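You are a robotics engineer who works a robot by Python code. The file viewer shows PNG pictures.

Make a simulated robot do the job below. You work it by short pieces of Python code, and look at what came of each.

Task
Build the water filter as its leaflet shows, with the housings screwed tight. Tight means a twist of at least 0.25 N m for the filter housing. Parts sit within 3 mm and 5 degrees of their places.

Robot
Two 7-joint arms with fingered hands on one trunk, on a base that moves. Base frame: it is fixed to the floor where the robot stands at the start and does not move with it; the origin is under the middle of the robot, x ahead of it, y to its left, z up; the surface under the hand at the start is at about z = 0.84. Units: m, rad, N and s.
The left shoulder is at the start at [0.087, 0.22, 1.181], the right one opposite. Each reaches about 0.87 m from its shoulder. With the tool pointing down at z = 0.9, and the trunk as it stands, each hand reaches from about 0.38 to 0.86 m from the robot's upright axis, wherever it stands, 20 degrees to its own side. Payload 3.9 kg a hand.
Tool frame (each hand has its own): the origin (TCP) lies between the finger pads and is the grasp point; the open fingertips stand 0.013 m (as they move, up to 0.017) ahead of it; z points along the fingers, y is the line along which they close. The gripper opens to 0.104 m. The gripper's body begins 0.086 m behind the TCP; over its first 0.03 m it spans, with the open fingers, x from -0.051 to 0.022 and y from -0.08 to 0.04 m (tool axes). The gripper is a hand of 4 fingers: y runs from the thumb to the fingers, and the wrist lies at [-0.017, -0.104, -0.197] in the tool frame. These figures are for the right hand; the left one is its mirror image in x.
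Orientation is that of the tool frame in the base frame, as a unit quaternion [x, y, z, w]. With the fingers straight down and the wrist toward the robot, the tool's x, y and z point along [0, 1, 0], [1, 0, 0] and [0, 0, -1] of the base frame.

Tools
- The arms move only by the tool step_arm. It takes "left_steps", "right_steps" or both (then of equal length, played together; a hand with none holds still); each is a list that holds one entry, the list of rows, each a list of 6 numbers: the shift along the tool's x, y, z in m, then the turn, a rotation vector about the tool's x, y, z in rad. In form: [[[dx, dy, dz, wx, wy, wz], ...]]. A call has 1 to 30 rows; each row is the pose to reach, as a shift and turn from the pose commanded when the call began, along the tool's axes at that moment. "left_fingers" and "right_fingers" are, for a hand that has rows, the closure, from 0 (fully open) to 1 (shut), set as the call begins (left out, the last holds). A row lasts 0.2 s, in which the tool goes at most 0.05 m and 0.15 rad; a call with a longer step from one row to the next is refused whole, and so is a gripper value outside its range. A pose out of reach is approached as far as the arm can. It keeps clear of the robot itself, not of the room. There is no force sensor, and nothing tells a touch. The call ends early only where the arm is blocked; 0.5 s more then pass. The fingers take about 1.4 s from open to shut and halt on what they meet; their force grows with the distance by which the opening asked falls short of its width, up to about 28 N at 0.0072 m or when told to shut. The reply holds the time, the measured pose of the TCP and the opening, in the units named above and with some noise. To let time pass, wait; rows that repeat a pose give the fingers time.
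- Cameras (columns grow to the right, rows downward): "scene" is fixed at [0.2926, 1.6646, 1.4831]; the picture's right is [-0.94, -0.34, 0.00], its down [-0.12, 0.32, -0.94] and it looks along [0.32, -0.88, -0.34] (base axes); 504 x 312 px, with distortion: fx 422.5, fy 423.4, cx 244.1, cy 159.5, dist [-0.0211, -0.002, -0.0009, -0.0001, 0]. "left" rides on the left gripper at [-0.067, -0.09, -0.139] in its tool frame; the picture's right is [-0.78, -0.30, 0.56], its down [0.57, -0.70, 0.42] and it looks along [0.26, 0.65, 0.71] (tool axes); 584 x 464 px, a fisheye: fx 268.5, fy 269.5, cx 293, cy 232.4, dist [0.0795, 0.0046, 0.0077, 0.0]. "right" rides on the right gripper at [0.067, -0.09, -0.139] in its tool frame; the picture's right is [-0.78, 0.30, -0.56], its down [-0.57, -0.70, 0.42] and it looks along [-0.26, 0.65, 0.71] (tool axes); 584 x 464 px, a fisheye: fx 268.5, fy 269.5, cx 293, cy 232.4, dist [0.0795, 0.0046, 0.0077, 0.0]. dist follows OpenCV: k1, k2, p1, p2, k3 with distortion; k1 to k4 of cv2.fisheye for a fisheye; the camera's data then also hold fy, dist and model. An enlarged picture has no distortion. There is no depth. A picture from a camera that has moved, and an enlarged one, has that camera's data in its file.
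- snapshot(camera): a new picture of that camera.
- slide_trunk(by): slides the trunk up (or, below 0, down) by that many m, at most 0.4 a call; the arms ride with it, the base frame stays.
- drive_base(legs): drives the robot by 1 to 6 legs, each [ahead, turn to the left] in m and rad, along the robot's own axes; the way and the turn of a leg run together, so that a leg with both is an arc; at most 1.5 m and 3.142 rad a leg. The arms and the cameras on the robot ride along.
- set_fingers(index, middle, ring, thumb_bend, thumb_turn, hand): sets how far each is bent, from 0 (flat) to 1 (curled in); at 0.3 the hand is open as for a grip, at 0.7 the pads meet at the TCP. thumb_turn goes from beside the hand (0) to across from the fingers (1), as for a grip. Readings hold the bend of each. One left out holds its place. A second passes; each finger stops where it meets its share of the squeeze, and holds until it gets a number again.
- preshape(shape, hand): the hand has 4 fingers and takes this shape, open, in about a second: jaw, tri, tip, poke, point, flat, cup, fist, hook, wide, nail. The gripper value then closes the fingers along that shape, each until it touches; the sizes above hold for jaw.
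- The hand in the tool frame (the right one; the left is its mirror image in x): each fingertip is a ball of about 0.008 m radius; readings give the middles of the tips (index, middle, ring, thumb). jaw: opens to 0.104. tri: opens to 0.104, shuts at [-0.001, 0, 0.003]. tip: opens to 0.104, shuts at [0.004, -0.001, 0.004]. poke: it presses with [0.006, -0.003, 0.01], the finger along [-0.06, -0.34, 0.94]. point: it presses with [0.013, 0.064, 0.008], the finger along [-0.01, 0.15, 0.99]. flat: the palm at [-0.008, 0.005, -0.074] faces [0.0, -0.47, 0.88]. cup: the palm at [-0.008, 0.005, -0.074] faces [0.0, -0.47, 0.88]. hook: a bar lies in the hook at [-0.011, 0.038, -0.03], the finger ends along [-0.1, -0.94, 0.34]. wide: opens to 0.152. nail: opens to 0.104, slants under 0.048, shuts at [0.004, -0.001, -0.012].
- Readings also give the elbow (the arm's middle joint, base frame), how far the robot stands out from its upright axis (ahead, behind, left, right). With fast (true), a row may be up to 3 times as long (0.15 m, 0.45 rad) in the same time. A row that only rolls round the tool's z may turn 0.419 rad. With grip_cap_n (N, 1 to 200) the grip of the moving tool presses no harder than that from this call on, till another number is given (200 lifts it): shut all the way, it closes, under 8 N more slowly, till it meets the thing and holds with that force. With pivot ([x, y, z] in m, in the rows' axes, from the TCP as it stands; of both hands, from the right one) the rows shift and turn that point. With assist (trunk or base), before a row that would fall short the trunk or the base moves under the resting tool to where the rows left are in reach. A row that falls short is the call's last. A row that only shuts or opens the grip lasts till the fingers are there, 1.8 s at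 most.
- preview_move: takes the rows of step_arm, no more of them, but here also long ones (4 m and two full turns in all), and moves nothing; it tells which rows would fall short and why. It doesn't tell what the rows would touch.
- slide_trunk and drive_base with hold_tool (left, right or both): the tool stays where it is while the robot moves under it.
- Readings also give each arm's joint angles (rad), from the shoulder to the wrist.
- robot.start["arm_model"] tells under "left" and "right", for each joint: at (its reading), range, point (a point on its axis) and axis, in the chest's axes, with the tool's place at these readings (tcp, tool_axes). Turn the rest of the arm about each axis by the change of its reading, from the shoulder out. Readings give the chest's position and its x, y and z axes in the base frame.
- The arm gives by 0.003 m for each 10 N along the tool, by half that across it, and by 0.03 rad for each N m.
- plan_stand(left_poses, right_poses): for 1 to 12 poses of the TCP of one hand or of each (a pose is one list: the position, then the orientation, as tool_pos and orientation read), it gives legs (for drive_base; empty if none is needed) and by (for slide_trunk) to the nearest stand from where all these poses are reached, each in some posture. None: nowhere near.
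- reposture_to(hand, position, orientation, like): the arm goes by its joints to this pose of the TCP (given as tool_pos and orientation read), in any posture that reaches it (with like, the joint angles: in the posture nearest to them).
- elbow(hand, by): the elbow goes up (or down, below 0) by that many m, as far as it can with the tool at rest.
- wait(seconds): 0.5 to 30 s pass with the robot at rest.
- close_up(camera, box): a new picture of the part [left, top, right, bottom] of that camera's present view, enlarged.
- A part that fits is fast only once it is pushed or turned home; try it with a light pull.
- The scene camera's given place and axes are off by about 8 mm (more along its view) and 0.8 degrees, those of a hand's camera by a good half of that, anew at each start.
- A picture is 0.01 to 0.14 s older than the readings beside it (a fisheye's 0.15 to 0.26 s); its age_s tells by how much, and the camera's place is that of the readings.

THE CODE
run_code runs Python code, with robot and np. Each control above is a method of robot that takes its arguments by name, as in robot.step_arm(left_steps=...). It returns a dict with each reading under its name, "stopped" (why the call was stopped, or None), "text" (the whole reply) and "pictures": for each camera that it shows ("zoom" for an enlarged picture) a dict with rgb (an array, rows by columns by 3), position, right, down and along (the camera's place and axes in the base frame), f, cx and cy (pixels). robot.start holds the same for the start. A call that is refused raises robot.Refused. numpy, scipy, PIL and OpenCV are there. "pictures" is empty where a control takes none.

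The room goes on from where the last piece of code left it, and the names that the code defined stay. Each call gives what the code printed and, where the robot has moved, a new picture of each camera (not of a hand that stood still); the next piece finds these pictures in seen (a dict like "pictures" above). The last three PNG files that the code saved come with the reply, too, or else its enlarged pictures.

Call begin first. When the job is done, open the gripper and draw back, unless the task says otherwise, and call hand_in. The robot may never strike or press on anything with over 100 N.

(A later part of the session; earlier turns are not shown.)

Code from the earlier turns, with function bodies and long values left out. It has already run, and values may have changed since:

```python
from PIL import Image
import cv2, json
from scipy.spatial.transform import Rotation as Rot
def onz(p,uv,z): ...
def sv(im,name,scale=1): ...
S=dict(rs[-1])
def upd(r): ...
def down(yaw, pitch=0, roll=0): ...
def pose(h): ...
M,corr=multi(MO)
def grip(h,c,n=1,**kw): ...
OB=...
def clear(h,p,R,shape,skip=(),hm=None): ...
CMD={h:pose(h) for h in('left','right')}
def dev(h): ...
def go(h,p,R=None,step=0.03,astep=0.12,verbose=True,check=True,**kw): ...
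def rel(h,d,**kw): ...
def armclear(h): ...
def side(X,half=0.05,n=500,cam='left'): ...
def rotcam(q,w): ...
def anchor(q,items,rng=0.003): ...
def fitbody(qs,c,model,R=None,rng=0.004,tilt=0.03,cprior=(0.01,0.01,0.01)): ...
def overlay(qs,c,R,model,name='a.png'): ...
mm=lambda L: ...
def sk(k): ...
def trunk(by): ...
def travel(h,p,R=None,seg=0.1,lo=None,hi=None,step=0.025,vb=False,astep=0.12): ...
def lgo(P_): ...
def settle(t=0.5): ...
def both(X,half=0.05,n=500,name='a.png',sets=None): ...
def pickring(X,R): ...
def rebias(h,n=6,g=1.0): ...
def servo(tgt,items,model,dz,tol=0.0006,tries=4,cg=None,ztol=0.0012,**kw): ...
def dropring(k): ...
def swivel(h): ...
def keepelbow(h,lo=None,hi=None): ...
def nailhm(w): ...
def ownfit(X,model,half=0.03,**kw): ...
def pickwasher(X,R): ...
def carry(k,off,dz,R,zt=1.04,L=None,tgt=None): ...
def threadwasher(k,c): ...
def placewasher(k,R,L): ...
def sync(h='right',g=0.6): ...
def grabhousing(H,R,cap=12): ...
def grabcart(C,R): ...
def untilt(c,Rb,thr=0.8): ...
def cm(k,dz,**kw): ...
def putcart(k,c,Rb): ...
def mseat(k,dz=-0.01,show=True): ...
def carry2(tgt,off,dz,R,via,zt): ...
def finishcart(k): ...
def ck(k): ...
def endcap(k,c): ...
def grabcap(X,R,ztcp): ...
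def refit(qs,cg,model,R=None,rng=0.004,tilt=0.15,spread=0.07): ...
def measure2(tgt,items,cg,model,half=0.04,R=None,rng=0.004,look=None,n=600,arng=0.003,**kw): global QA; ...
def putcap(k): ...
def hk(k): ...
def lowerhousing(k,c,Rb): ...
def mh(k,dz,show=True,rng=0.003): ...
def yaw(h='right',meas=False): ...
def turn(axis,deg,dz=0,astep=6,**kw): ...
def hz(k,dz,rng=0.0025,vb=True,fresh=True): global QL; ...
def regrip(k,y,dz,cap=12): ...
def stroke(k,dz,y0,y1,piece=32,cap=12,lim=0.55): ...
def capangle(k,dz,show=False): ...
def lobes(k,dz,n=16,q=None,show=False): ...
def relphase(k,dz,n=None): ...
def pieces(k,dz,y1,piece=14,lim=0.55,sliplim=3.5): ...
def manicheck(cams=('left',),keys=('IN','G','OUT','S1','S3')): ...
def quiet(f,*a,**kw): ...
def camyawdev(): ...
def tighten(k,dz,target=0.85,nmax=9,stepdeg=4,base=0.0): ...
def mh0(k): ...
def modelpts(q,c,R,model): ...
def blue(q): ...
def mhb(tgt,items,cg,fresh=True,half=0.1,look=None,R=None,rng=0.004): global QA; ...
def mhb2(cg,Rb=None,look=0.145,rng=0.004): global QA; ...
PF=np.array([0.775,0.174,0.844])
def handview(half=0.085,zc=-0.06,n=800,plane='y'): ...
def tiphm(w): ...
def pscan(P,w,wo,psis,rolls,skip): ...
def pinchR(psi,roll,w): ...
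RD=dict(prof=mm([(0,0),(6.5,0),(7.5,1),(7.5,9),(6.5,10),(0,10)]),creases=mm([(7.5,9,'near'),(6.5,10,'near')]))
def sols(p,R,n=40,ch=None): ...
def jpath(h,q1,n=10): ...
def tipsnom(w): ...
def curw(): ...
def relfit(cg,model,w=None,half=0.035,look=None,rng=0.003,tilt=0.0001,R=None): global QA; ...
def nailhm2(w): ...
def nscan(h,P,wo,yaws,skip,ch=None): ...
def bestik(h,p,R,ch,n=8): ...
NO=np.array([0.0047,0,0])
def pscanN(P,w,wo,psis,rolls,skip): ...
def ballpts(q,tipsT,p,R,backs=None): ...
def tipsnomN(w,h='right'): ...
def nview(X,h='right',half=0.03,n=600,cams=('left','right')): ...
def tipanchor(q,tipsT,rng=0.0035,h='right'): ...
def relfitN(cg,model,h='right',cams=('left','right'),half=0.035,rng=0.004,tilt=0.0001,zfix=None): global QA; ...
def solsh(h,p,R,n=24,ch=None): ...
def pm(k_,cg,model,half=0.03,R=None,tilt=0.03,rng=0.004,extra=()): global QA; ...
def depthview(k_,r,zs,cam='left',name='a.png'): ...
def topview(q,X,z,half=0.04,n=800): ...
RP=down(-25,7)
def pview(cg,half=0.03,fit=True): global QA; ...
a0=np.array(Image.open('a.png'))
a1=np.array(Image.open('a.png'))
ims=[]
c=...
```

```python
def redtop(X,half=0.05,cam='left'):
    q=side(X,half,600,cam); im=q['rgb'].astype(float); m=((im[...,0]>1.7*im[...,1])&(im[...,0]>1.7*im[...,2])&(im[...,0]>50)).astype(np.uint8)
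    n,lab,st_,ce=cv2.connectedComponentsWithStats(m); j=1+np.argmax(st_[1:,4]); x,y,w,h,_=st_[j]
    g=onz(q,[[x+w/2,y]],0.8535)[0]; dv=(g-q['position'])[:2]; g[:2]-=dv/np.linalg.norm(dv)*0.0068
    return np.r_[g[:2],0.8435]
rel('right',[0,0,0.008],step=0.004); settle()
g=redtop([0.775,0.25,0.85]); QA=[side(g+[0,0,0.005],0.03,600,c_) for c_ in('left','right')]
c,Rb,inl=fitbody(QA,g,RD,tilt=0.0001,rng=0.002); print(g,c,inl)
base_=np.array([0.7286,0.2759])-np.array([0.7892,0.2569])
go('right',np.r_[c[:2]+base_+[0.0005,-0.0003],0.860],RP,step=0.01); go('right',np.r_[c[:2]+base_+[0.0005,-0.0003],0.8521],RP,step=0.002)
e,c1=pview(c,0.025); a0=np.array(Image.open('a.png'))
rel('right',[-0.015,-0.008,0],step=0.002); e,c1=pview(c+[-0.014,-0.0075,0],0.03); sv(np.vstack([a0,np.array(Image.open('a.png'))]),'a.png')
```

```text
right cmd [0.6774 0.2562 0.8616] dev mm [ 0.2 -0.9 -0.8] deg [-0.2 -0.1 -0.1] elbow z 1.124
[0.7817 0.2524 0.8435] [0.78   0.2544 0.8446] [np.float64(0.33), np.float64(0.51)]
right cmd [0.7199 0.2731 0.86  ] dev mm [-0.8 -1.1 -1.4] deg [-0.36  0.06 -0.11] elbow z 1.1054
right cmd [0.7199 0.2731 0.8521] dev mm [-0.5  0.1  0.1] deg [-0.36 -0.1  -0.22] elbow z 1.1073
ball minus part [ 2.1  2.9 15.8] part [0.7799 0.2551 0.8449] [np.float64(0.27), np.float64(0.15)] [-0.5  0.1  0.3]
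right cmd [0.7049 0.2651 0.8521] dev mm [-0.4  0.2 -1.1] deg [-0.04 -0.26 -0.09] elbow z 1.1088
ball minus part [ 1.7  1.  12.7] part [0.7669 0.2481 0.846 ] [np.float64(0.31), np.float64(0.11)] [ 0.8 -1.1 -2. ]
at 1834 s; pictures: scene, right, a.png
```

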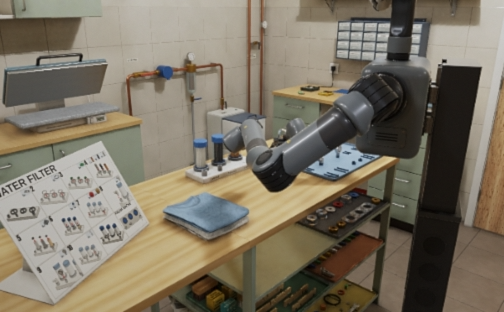

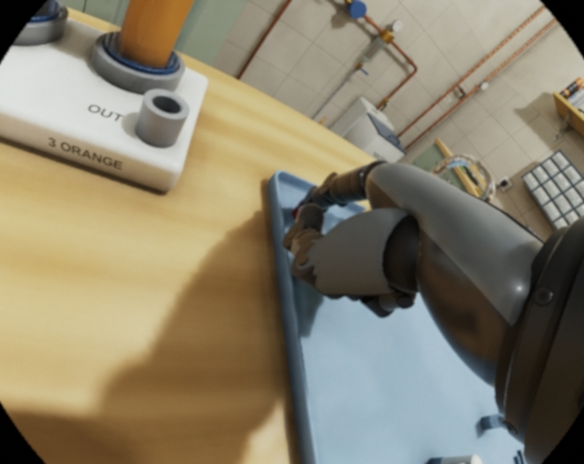

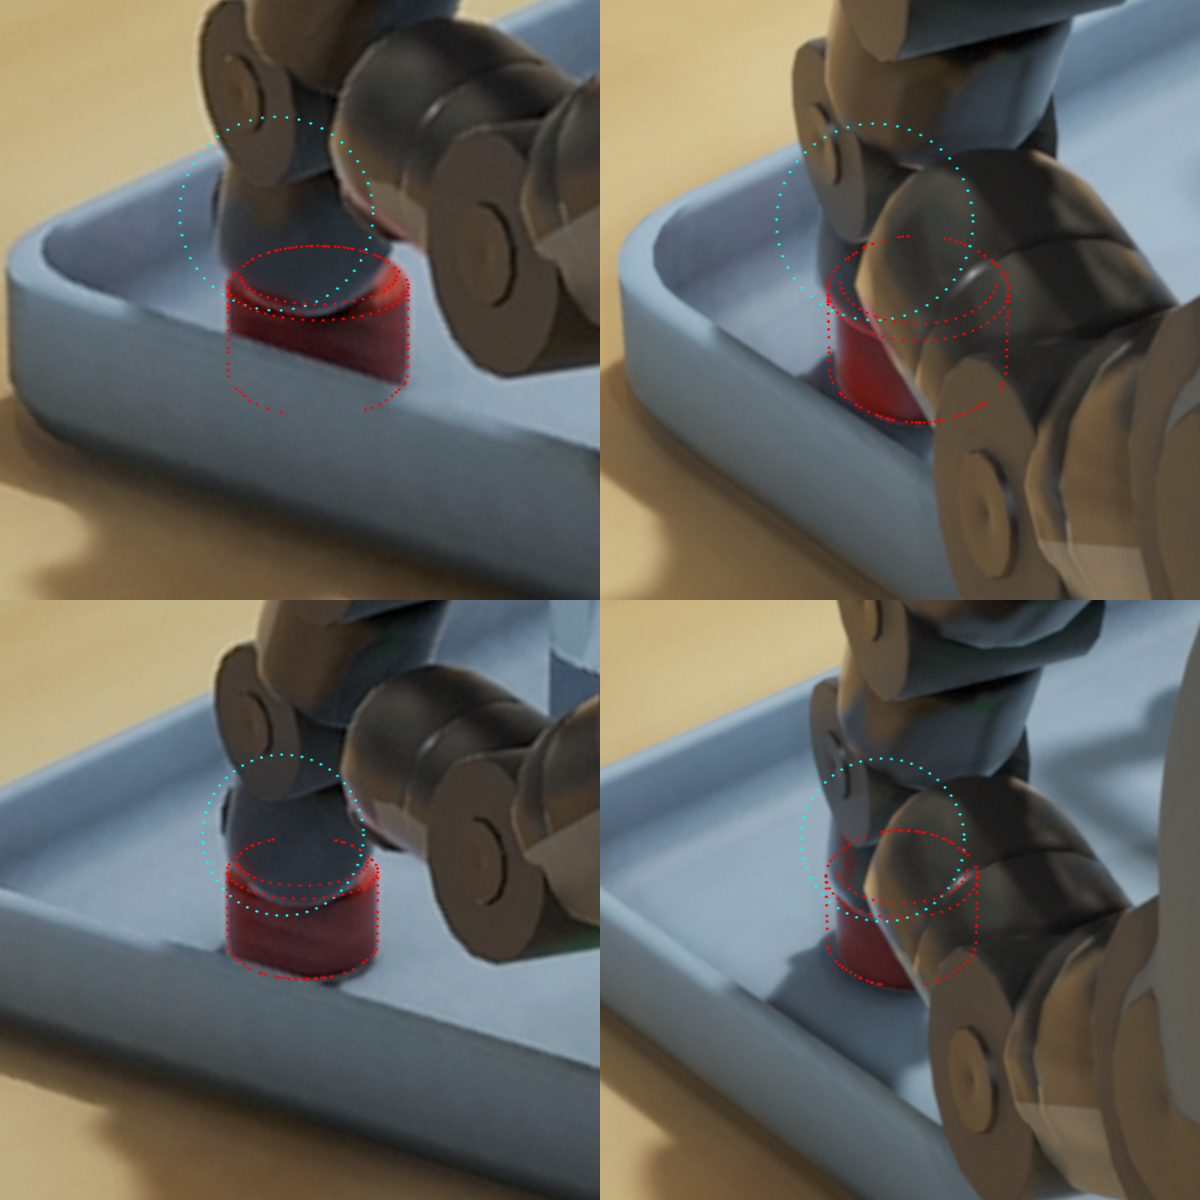

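```python
rel('right',[0,0,0.008],step=0.003); settle()
g=redtop([0.767,0.245,0.85]); print(g)
def recentre(g,z=0.8523):
    go('right',np.r_[g[:2]+base_+[0.0008,-0.0003],0.860],RP,step=0.01,verbose=False); go('right',np.r_[g[:2]+base_+[0.0008,-0.0003],z],RP,step=0.002)
recentre(g); e,c1=pview(g,0.025,fit=False); a0=np.array(Image.open('a.png'))
rel('right',[-0.025,-0.006,0],step=0.0025); e,c1=pview(g+[-0.024,-0.006,0],0.03,fit=False); sv(np.vstack([a0,np.array(Image.open('a.png'))]),'a.png')
```

```text
right cmd [0.7049 0.2651 0.8601] dev mm [ 1.9 -0.6 -1.8] deg [ 0.13  0.05 -0.19] elbow z 1.1119
[0.7666 0.2442 0.8435]
right cmd [0.7068 0.2629 0.8523] dev mm [-1.3 -1.  -1.5] deg [ 0.04 -0.19 -0.09] elbow z 1.1111
ball minus part [ 1.8  2.9 15.5] part [0.7666 0.2442 0.8435] 0 [-1.2 -1.  -1.3]
right cmd [0.6818 0.2569 0.8523] dev mm [1.1 0.  0.3] deg [ 0.04 -0.19 -0.04] elbow z 1.1166
ball minus part [ 2.7  4.2 17.4] part [0.7426 0.2382 0.8435] 0 [1.1 0.  0.2]
at 1841 s; pictures: scene, right, a.png
```

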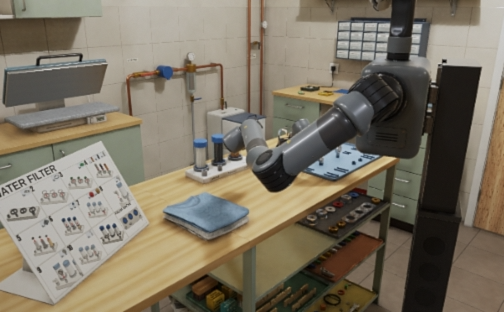

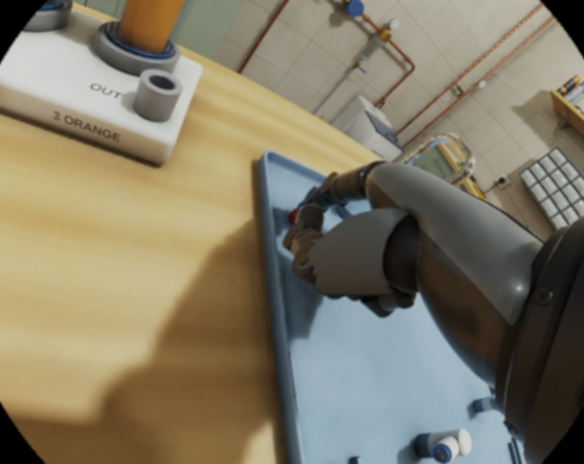

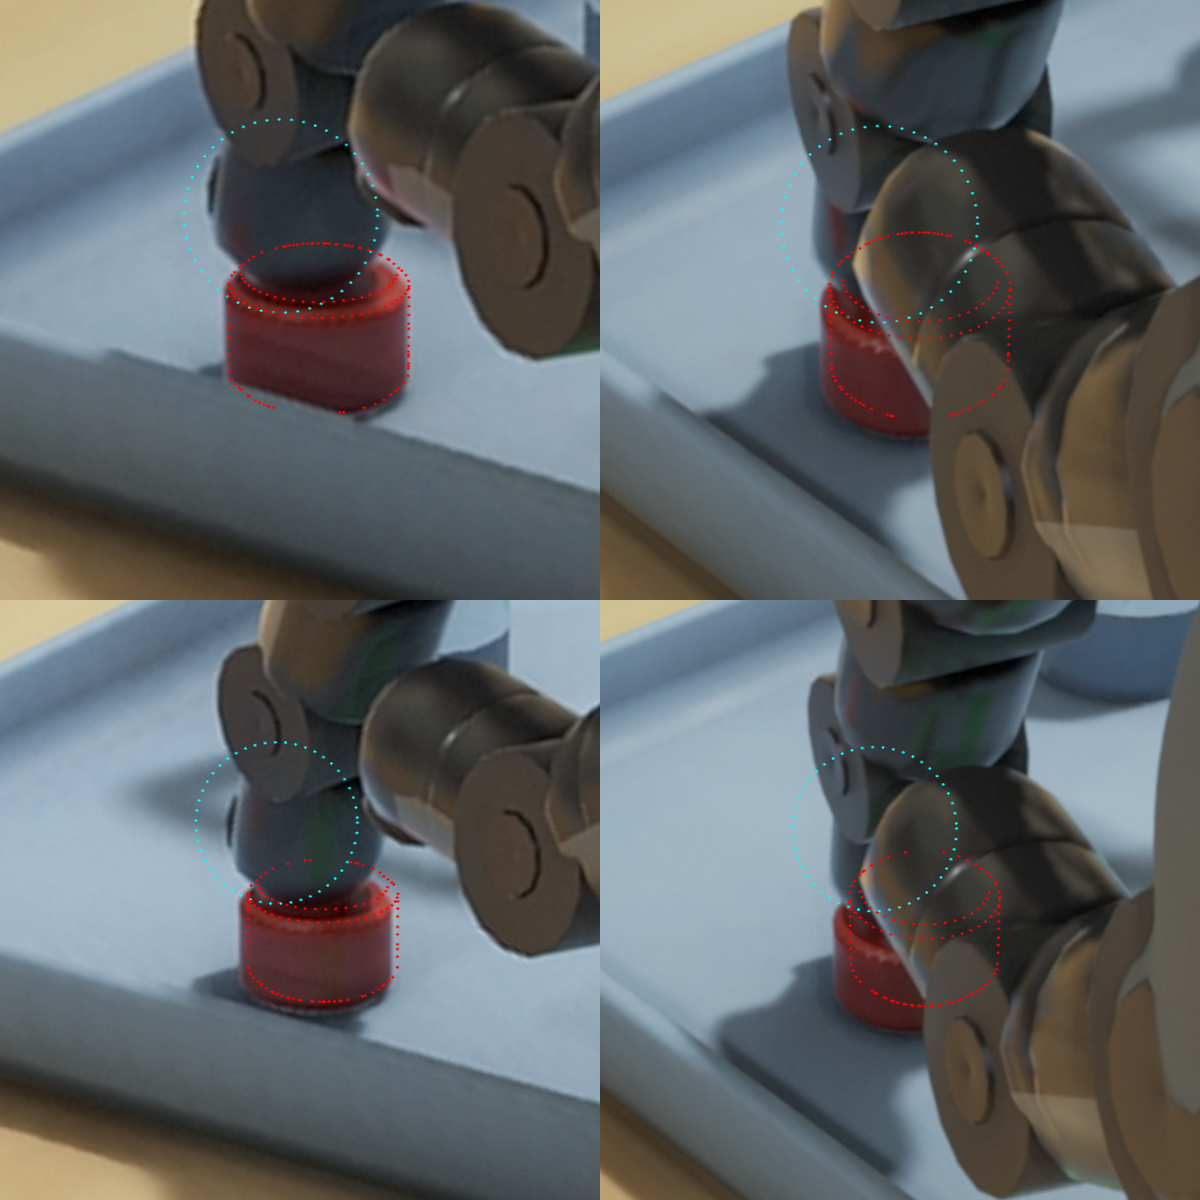

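```python
rel('right',[-0.05,-0.009,-0.0006],step=0.003); rel('right',[0,0,0.05],step=0.008); settle()
g=redtop([0.70,0.23,0.85],0.06); print(g)
OB['red']=[(g[0],g[1],0.0075,0.854)]
nscan('right',g,0.028,range(-75,31,15),('red',))
upd(robot.preshape(shape='nail',hand='right')); grip('right',0.74,3,grip_cap_n=4); print(S['right_finger_gap'])
```

```text
right cmd [0.6318 0.2479 0.8517] dev mm [ 0.5 -0.6  0. ] deg [-0.05 -0.27 -0.05] elbow z 1.1302
right cmd [0.6318 0.2479 0.9017] dev mm [ 1.1  0.5 -1.9] deg [ 0.12  0.06 -0.09] elbow z 1.1505
[0.6889 0.2321 0.8435]
right -75:-9rim -60:-10rim -45:-4rim -30:6rim -15:11faucet 0:7faucet 15:11rim 30:3rim
0.0273
at 1851 s; pictures: scene, right, 4219_zoom.png
```

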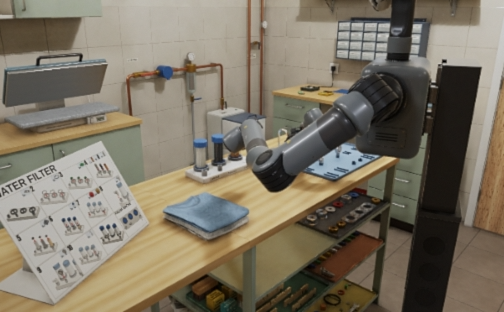

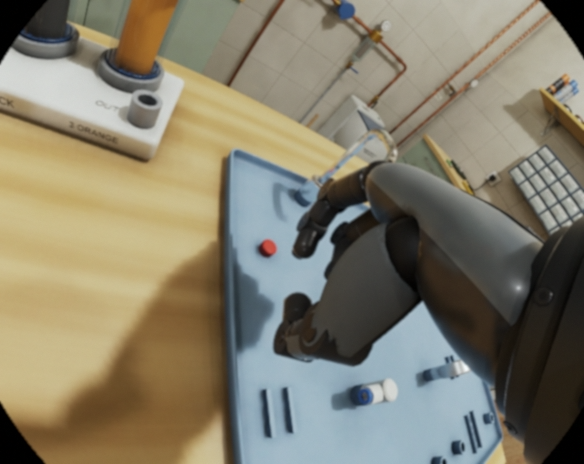

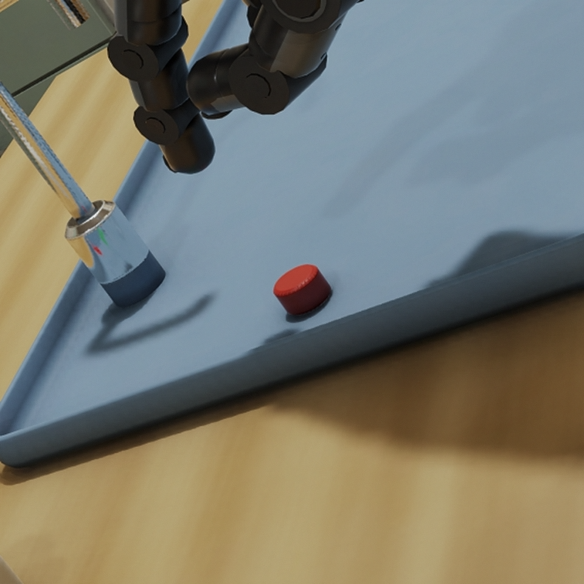

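```python
settle()
qs=[side(PF+[-0.02,0,0.06],0.07,800,c_) for c_ in('left','right')]
FB=dict(prof=mm([(0,0),(11,0),(11,31),(8.5,34),(4.5,34),(4.5,80),(0,80)]),creases=mm([(11,12,'near'),(11,31,'near')]),zhi=0.075)
cF,Rb,inl=fitbody(qs,PF,FB,tilt=0.0001,rng=0.006); print(cF,inl); overlay(qs,cF,Rb,FB)
```

```text
[0.7744 0.1731 0.8438] [np.float64(0.43), np.float64(0.22)]
at 1851 s; pictures: scene, a.png
```

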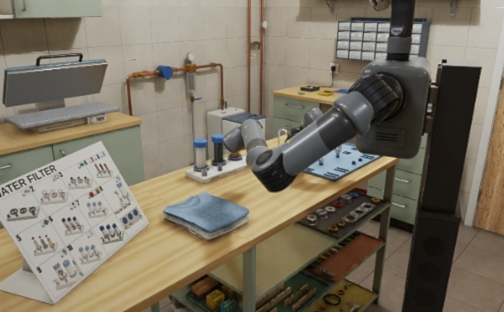

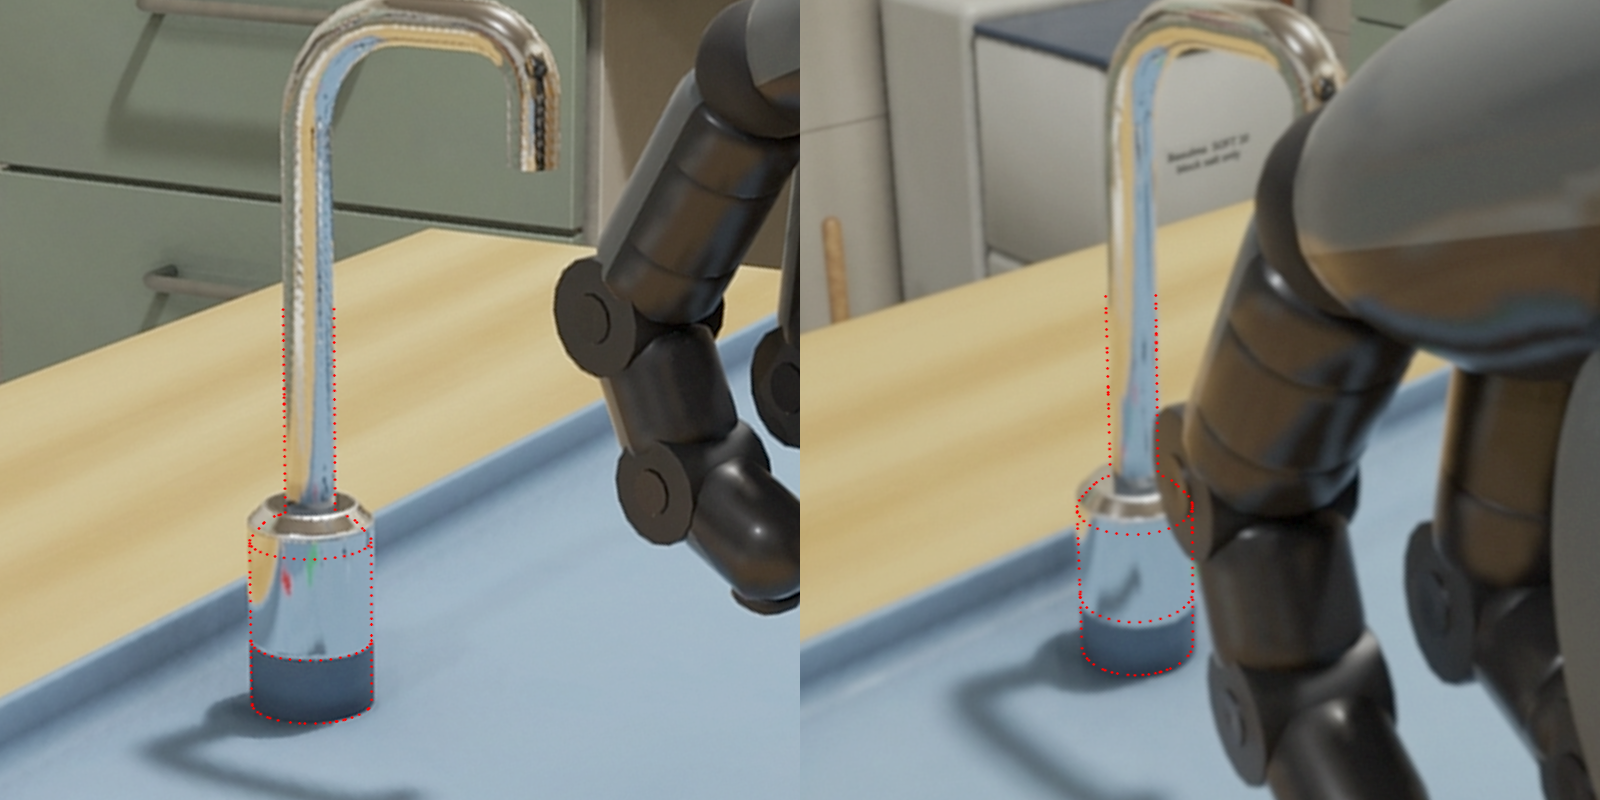

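```python
OB['faucet']=[(0.7744,0.1731,0.011,0.882)]+[(u_,0.1731,0.0048,0.976) for u_ in (0.7744,0.763,0.752,0.741,0.729)]
nscan('right',g,0.028,range(-15,31,5),('red',))
R=down(12); pn=g-R@NO
go('right',[0.64,0.235,0.875],R,step=0.015); go('right',np.r_[pn[:2],0.865],R,step=0.01); sync(); go('right',np.r_[pn[:2],0.857],R,step=0.005)
e,c,Rb=relfitN(g,RD)
```

```text
right -15:9faucet -10:7faucet -5:6faucet 0:6faucet 5:8faucet 10:10faucet 15:11rim 20:8rim 25:6rim 30:3rim
right cmd [0.64  0.235 0.875] dev mm [ 2.  -1.6 -1.4] deg [-0.31  0.16 -0.11] elbow z 1.2343
right cmd [0.6899 0.2275 0.865 ] dev mm [ 2.4 -0.7 -0.4] deg [-0.2   0.1  -0.11] elbow z 1.2077
right cmd [0.6899 0.2275 0.857 ] dev mm [-0.5 -2.   0.5] deg [-0.15 -0.05 -0.27] elbow z 1.2061
w 27.2 pinch minus part (mm) [-3.29 -1.42 25.2 ] part [0.6913 0.2314 0.8443] tilt [-0. -0.] [0.52 0.51] [(array([1.2, 1.2]), np.float64(0.66)), (array([-0.3,  2.8]), np.float64(0.44))]
at 1856 s; pictures: scene, right, a.png
```

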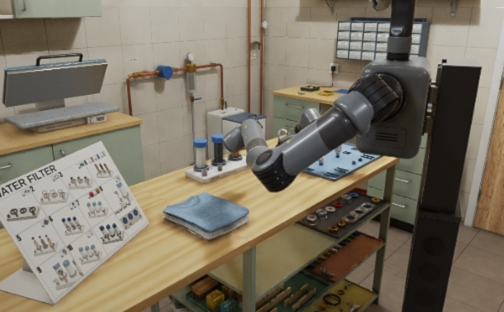

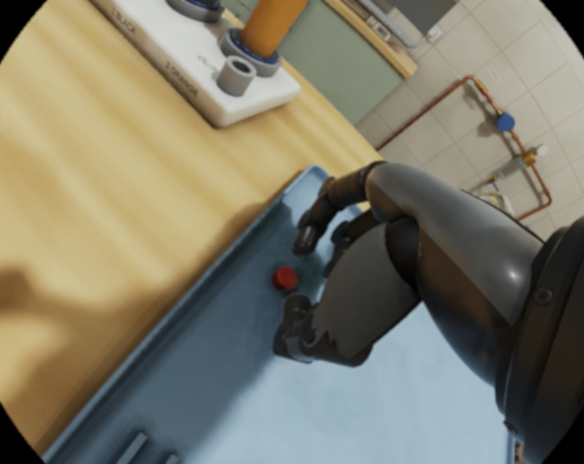

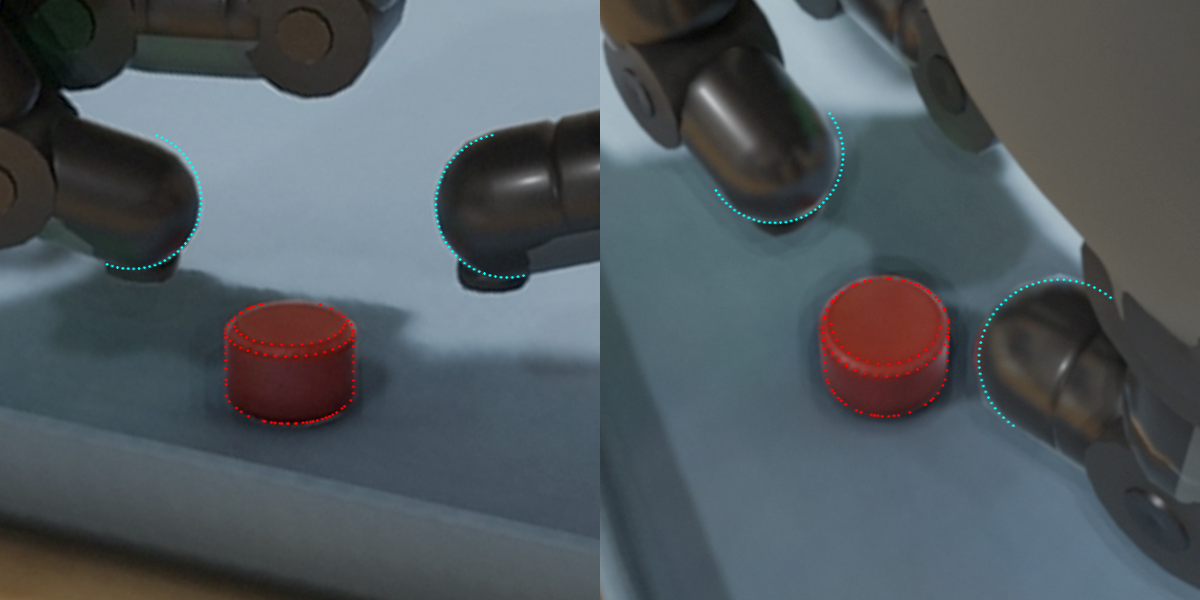

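```python
rel('right',[-e[0]*0.9,-e[1]*0.9,-0.003],step=0.003,verbose=False); rel('right',[0,0,0.012-e[2]+0.003],step=0.003)
grip('right',0.80,2)
e,c,Rb=relfitN(c,RD,half=0.03)
if np.hypot(*e[:2])>0.0008:
    rel('right',[-e[0]*0.85,-e[1]*0.85,0],verbose=False); e,c,Rb=relfitN(c,RD,half=0.03)
```

```text
right cmd [0.6929 0.2288 0.8438] dev mm [-2.   0.1 -0.3] deg [-0.31 -0.1  -0.27] elbow z 1.1934
w 20.9 pinch minus part (mm) [-1.7   0.55 11.91] part [0.6908 0.2326 0.8441] tilt [-0. -0.] [0.44 0.4 ] [(array([1.4, 0.2]), np.float64(0.49)), (array([0.9, 1.8]), np.float64(0.69))]
w 20.9 pinch minus part (mm) [ 2.01 -0.87  8.97] part [0.6892 0.2329 0.8453] tilt [0. 0.] [0.44 0.4 ] [(array([0.7, 1.1]), np.float64(0.47)), (array([0.9, 0. ]), np.float64(0.64))]
at 1860 s; pictures: scene, right, a.png
```

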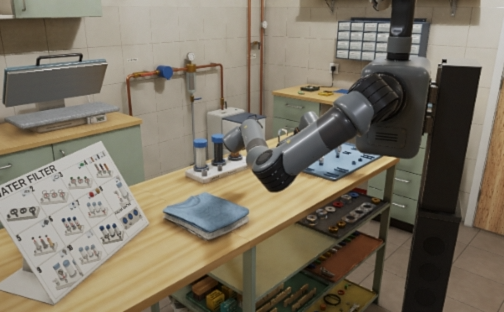

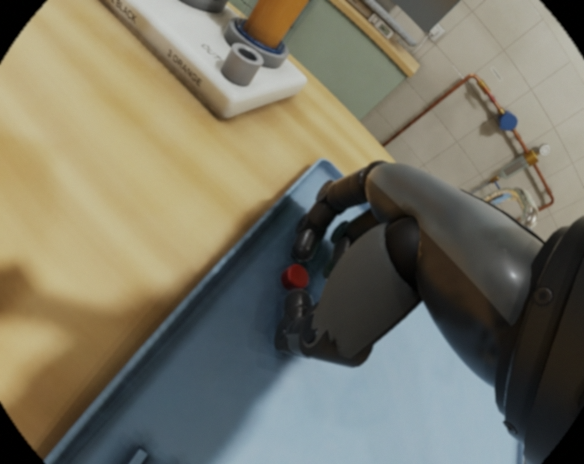

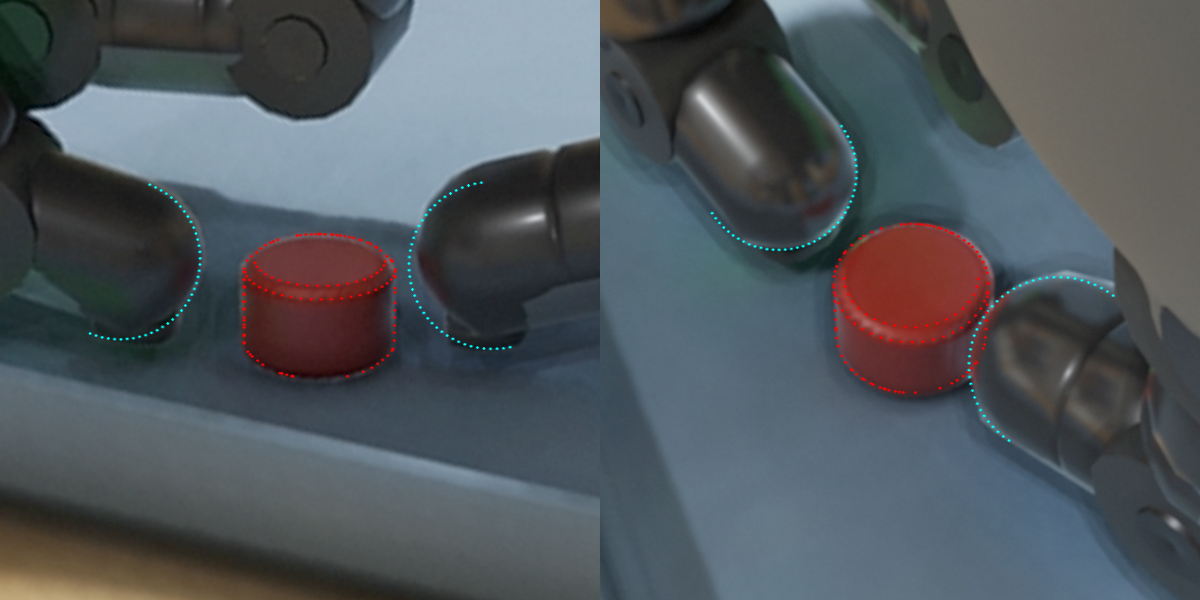

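```python
rel('right',[-0.0012,0.0007,-0.0022],step=0.0012); e,c,Rb=relfitN(c,RD,half=0.03)
```

```text
right cmd [0.6931 0.229  0.8416] dev mm [-0.9 -0.9 -1.3] deg [-0.21 -0.15 -0.27] elbow z 1.1891
w 20.9 pinch minus part (mm) [ 1.01 -0.66  7.  ] part [0.6896 0.2334 0.8458] tilt [0. 0.] [0.53 0.4 ] [(array([1.4, 1.4]), np.float64(0.49)), (array([1.4, 1.2]), np.float64(0.73))]
at 1862 s; pictures: scene, a.png
```

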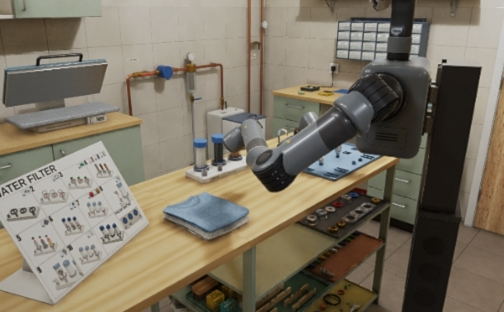

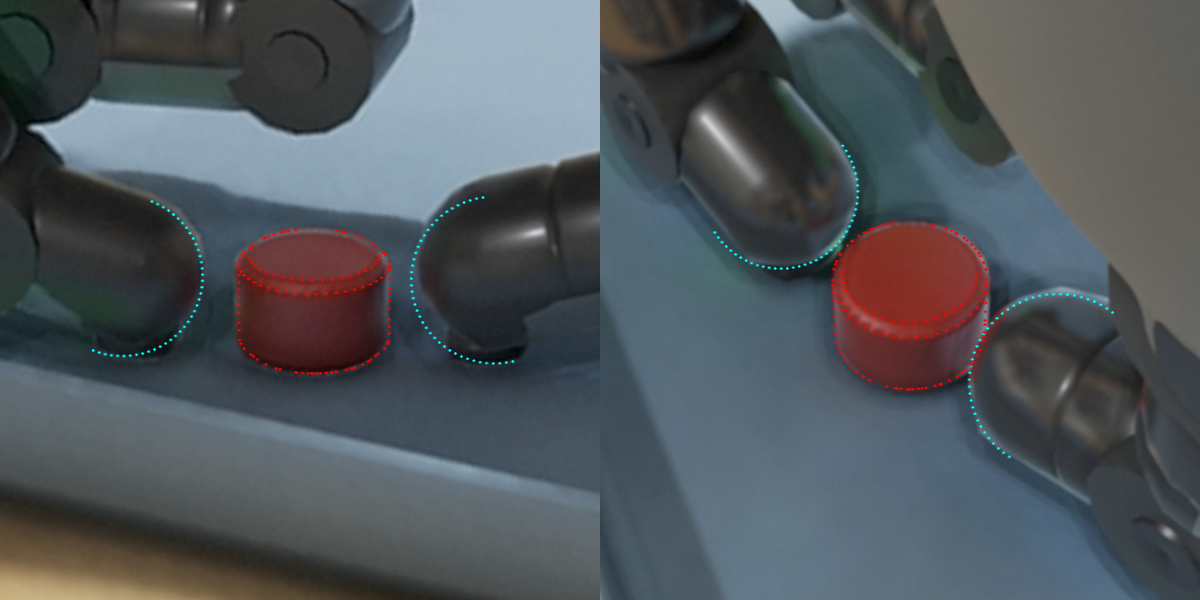

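```python
grip('right',1.0,3,grip_cap_n=4); print(S['right_finger_gap'],S['right_fingertips'],dev('right')[0])
rel('right',[0,0,0.015],step=0.004); settle(); print(S['right_finger_gap'],S['right_fingertips'])
settle(3); print(S['right_finger_gap'],S['right_fingertips'])
QA=[side(c+[0,0,0.018],0.025,600,c_) for c_ in('left','right')]
c,Rb,inl=refit(QA,c+[0,0,0.013],RD,rng=0.003); p,R=pose('right'); ROFF=R.T@(c-p); print(c,np.degrees(Rb[:2,2]).round(1),inl,ROFF*1000); overlay(QA,c,Rb,RD)
```

```text
0.0108 [[0.0079, 0.0117, -0.012], [-0.0112, -0.0023, -0.0531], [-0.0301, -0.0062, -0.0605], [0.0001, -0.0163, -0.0122]] [-0.8009 -0.8118 -1.1967]
right cmd [0.6931 0.229  0.8566] dev mm [-1.5 -1.4 -0.5] deg [-0.15 -0.05  0.05] elbow z 1.2043
0.0107 [[0.0079, 0.0117, -0.012], [-0.0109, -0.0028, -0.054], [-0.0294, -0.006, -0.0606], [0.0001, -0.0163, -0.0122]]
0.0107 [[0.0079, 0.0117, -0.012], [-0.0109, -0.0028, -0.054], [-0.0294, -0.006, -0.0606], [0.0001, -0.0163, -0.0122]]
[0.6881 0.2314 0.8588] [-0.9 -3.2] [np.float64(0.59), np.float64(0.18)] [ 4.278  -2.4618 -2.8055]
at 1868 s; pictures: scene, right, a.png
```

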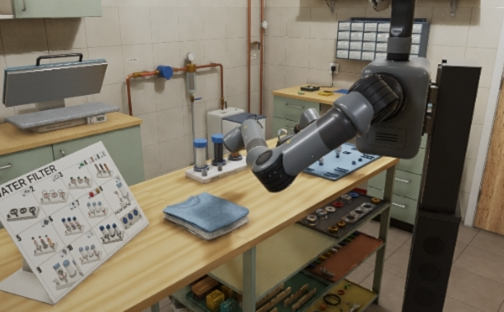

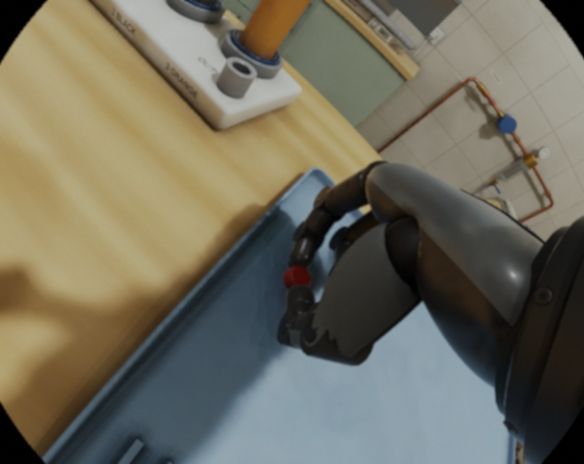

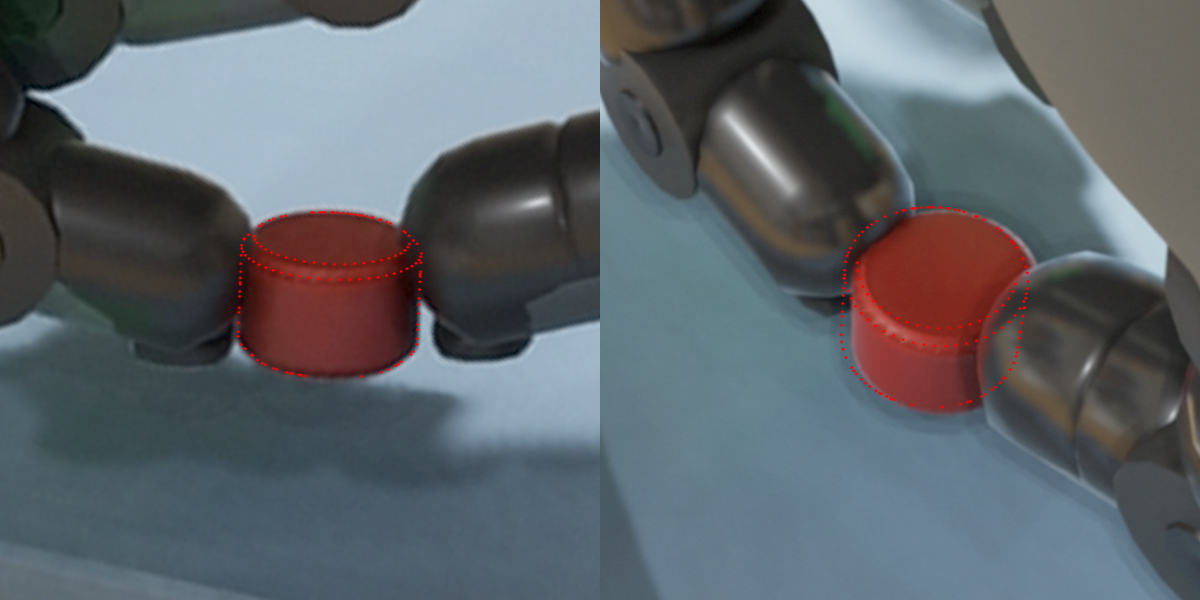

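```python
del OB['red']
go('left',[0.67,0.66,0.98],down(-42,42))
RO=down(-42); pO=M['OUT']-RO@ROFF
R=CMD['right'][1]
path=[(CMD['right'][0]+[-0.02,0.01,0.02],R),(np.array([0.66,0.29,0.915]),down(-10)),(np.array([0.70,0.35,0.915]),RO),(pO+[0,0,0.022],RO)]
prevp=CMD['right']
for b,Rb_ in path:
    a,Ra=prevp; w=Rot.from_matrix(Rb_@Ra.T).as_rotvec()
    print([clear('right',a+(b-a)*t,Rot.from_rotvec(w*t).as_matrix()@Ra,None,(),nailhm2(0.013)) for t in np.linspace(0,1,4)]); prevp=(b,Rb_)
print(clear('right',pO,RO,None,('OUT',),nailhm2(0.028)))
go('right',*path[0],step=0.008)
travel('right',*path[1],step=0.012,astep=0.07,lo=35,hi=80); travel('right',*path[2],step=0.012,astep=0.07,lo=35,hi=80); assert S['right_finger_gap']>0.008
go('right',*path[3],step=0.01); sync(); go('right',pO+[0,0,0.010],RO,step=0.004)
p,R=pose('right'); c,Rb=pm('OUT',p+R@ROFF,RD)
```

```text
left cmd [0.67 0.66 0.98] dev mm [-0.2  0.8  0.8] deg [-0.13  0.19  0.27] elbow z 1.0961
[(0.0115, 'faucet'), (0.016, 'faucet'), (0.0213, 'faucet'), (0.0271, 'faucet')]
[(0.0271, 'faucet'), (0.037, 'rim'), (0.0492, 'rim'), (0.0648, 'rim')]
[(0.0648, 'rim'), (0.0731, 'rim'), (0.063, 'OUT'), (0.0492, 'OUT')]
[(0.0492, 'OUT'), (0.0343, 'OUT'), (0.025, 'OUT'), (0.0182, 'S3')]
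(0.0182, 'S3')
right cmd [0.6731 0.239  0.8766] dev mm [-1.4 -1.5 -0.8] deg [-0.15 -0.05  0.22] elbow z 1.2237
right cmd [0.66  0.29  0.915] dev [-0.2  1.2 -0.7] [-0.02  0.16 -0.04] q [-0.1  0.7 -0.2  2.1  0.1 -1.4  1. ] elbow z 1.0475 gap 0.0104
right cmd [0.7   0.35  0.915] dev [-0.8 -0.5 -0.3] [ 0.   -0.   -0.13] q [ 0.2  0.4 -0.3  1.7 -0.2 -1.7  1.4] elbow z 1.0252 gap 0.0104
right cmd [0.7736 0.3639 0.9082] dev mm [-0.2 -0.5 -1.2] deg [ 0.09  0.07 -0.01] elbow z 1.0506
right cmd [0.7736 0.3639 0.8962] dev mm [-0.3 -1.9  0.3] deg [-0.   -0.   -0.01] elbow z 1.0489
offset mm [-0.74 -0.69  9.32] tilt [-1.1  1.1] [0.33 0.37] [(array([1.4, 1.9]), np.float64(0.58)), (array([0.1, 0.4]), np.float64(0.3))]
at 1880 s; pictures: scene, right, left, a.png
```

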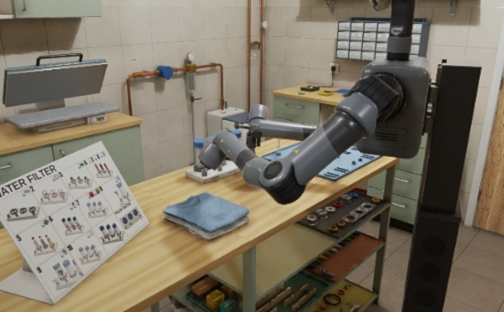

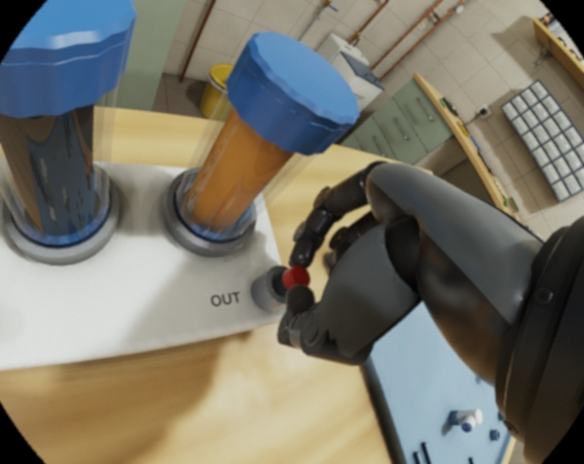

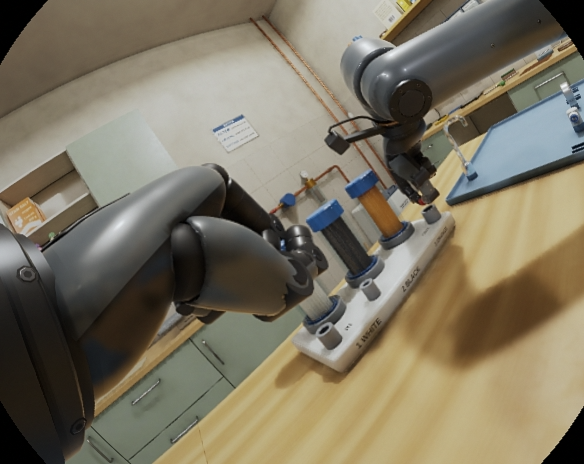

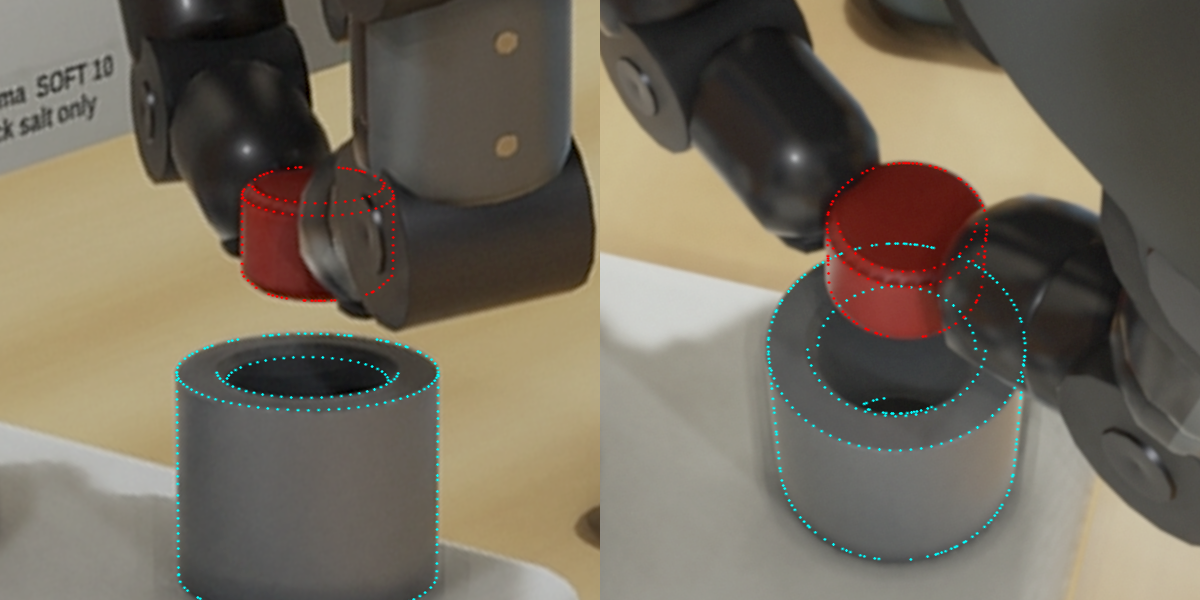

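```python
d=M['OUT']+[0,0,0.0025]-c; rel('right',d,step=0.003)
c,Rb=pm('OUT',c+d,RD,R=Rb,half=0.025,rng=0.002)
for i in range(4):
    d=M['OUT']+[0,0,0.002]-c
    if np.hypot(*d[:2])<0.0005: break
    rel('right',[d[0]*0.7,d[1]*0.7,d[2]*0.4],verbose=False); c,Rb=pm('OUT',c+d*0.6,RD,R=Rb,half=0.025,rng=0.002)
```

```text
right cmd [0.7743 0.3646 0.8894] dev mm [-0.  -0.8  0.1] deg [ 0.07 -0.09 -0.01] elbow z 1.0469
offset mm [ 0.36 -0.34  2.06] tilt [-3.1  0.8] [0.28 0.4 ] [(array([1.4, 1.8]), np.float64(0.47)), (array([ 0.3, -1. ]), np.float64(0.35))]
at 1881 s; pictures: scene, right, a.png
```

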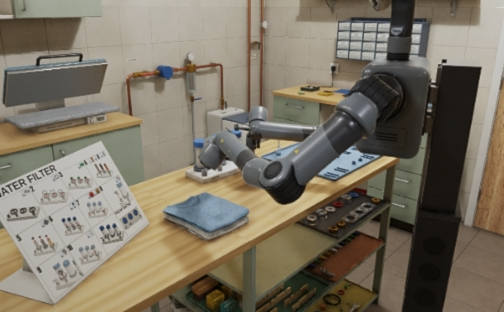

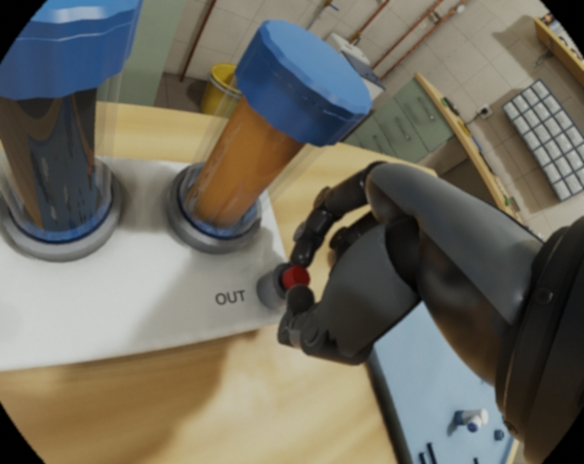

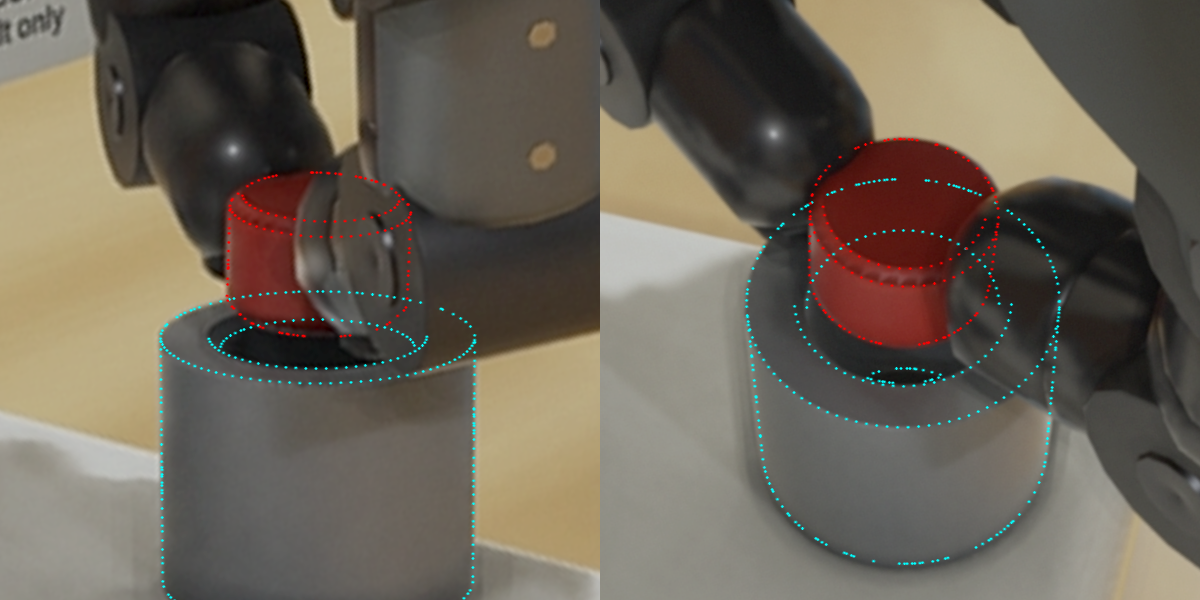

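```python
rel('right',[-0.0002,0.0003,-0.0027],step=0.0012)
c,Rb=pm('OUT',M['OUT']+[0,0,-0.0002],RD,R=Rb,half=0.025,rng=0.0015); print(S['right_fingertips'])
```

```text
right cmd [0.7741 0.3649 0.8867] dev mm [-0.7 -0.   0.6] deg [-0.   -0.   -0.01] elbow z 1.0469
offset mm [-0.38 -0.18 -0.4 ] tilt [-2.9  0.6] [0.29 0.37] [(array([1.4, 2.1]), np.float64(0.37)), (array([ 1.1, -0.5]), np.float64(0.35))]
[[0.0079, 0.0117, -0.012], [-0.0109, -0.0028, -0.054], [-0.0294, -0.006, -0.0606], [0.0011, -0.016, -0.0125]]
at 1882 s; pictures: scene, a.png
```

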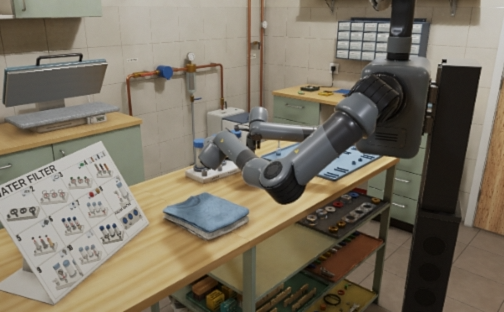

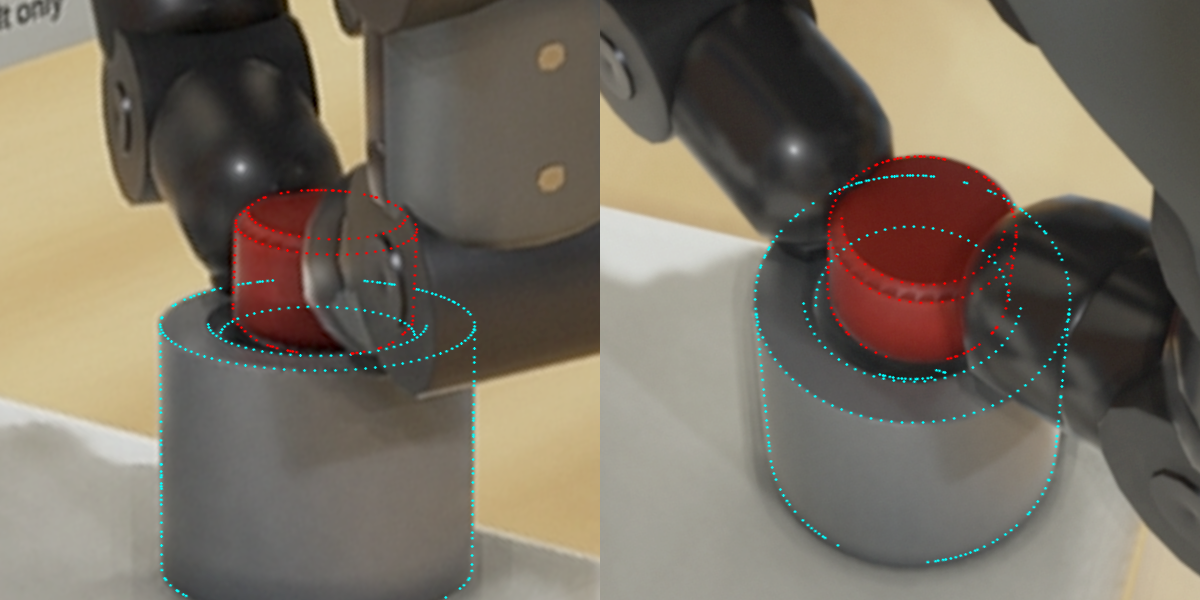

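```python
grip('right',0.73,3); settle()
a0=np.hstack([side(M['OUT'],0.025,600,c_)['rgb'] for c_ in('left','right')]); sv((255*(a0/255.)**0.7).astype(np.uint8),'b.png')
rel('right',[0,0,0.022],step=0.006); settle()
q=depthview('OUT',0.0065,(-0.009,-0.0115,-0.014),'right')
```

```text
right cmd [0.7741 0.3649 0.9087] dev mm [-1.4 -1.1 -0.1] deg [ 0.07 -0.09 -0.01] elbow z 1.0517
at 1886 s; pictures: scene, right, b.png, a.png
```

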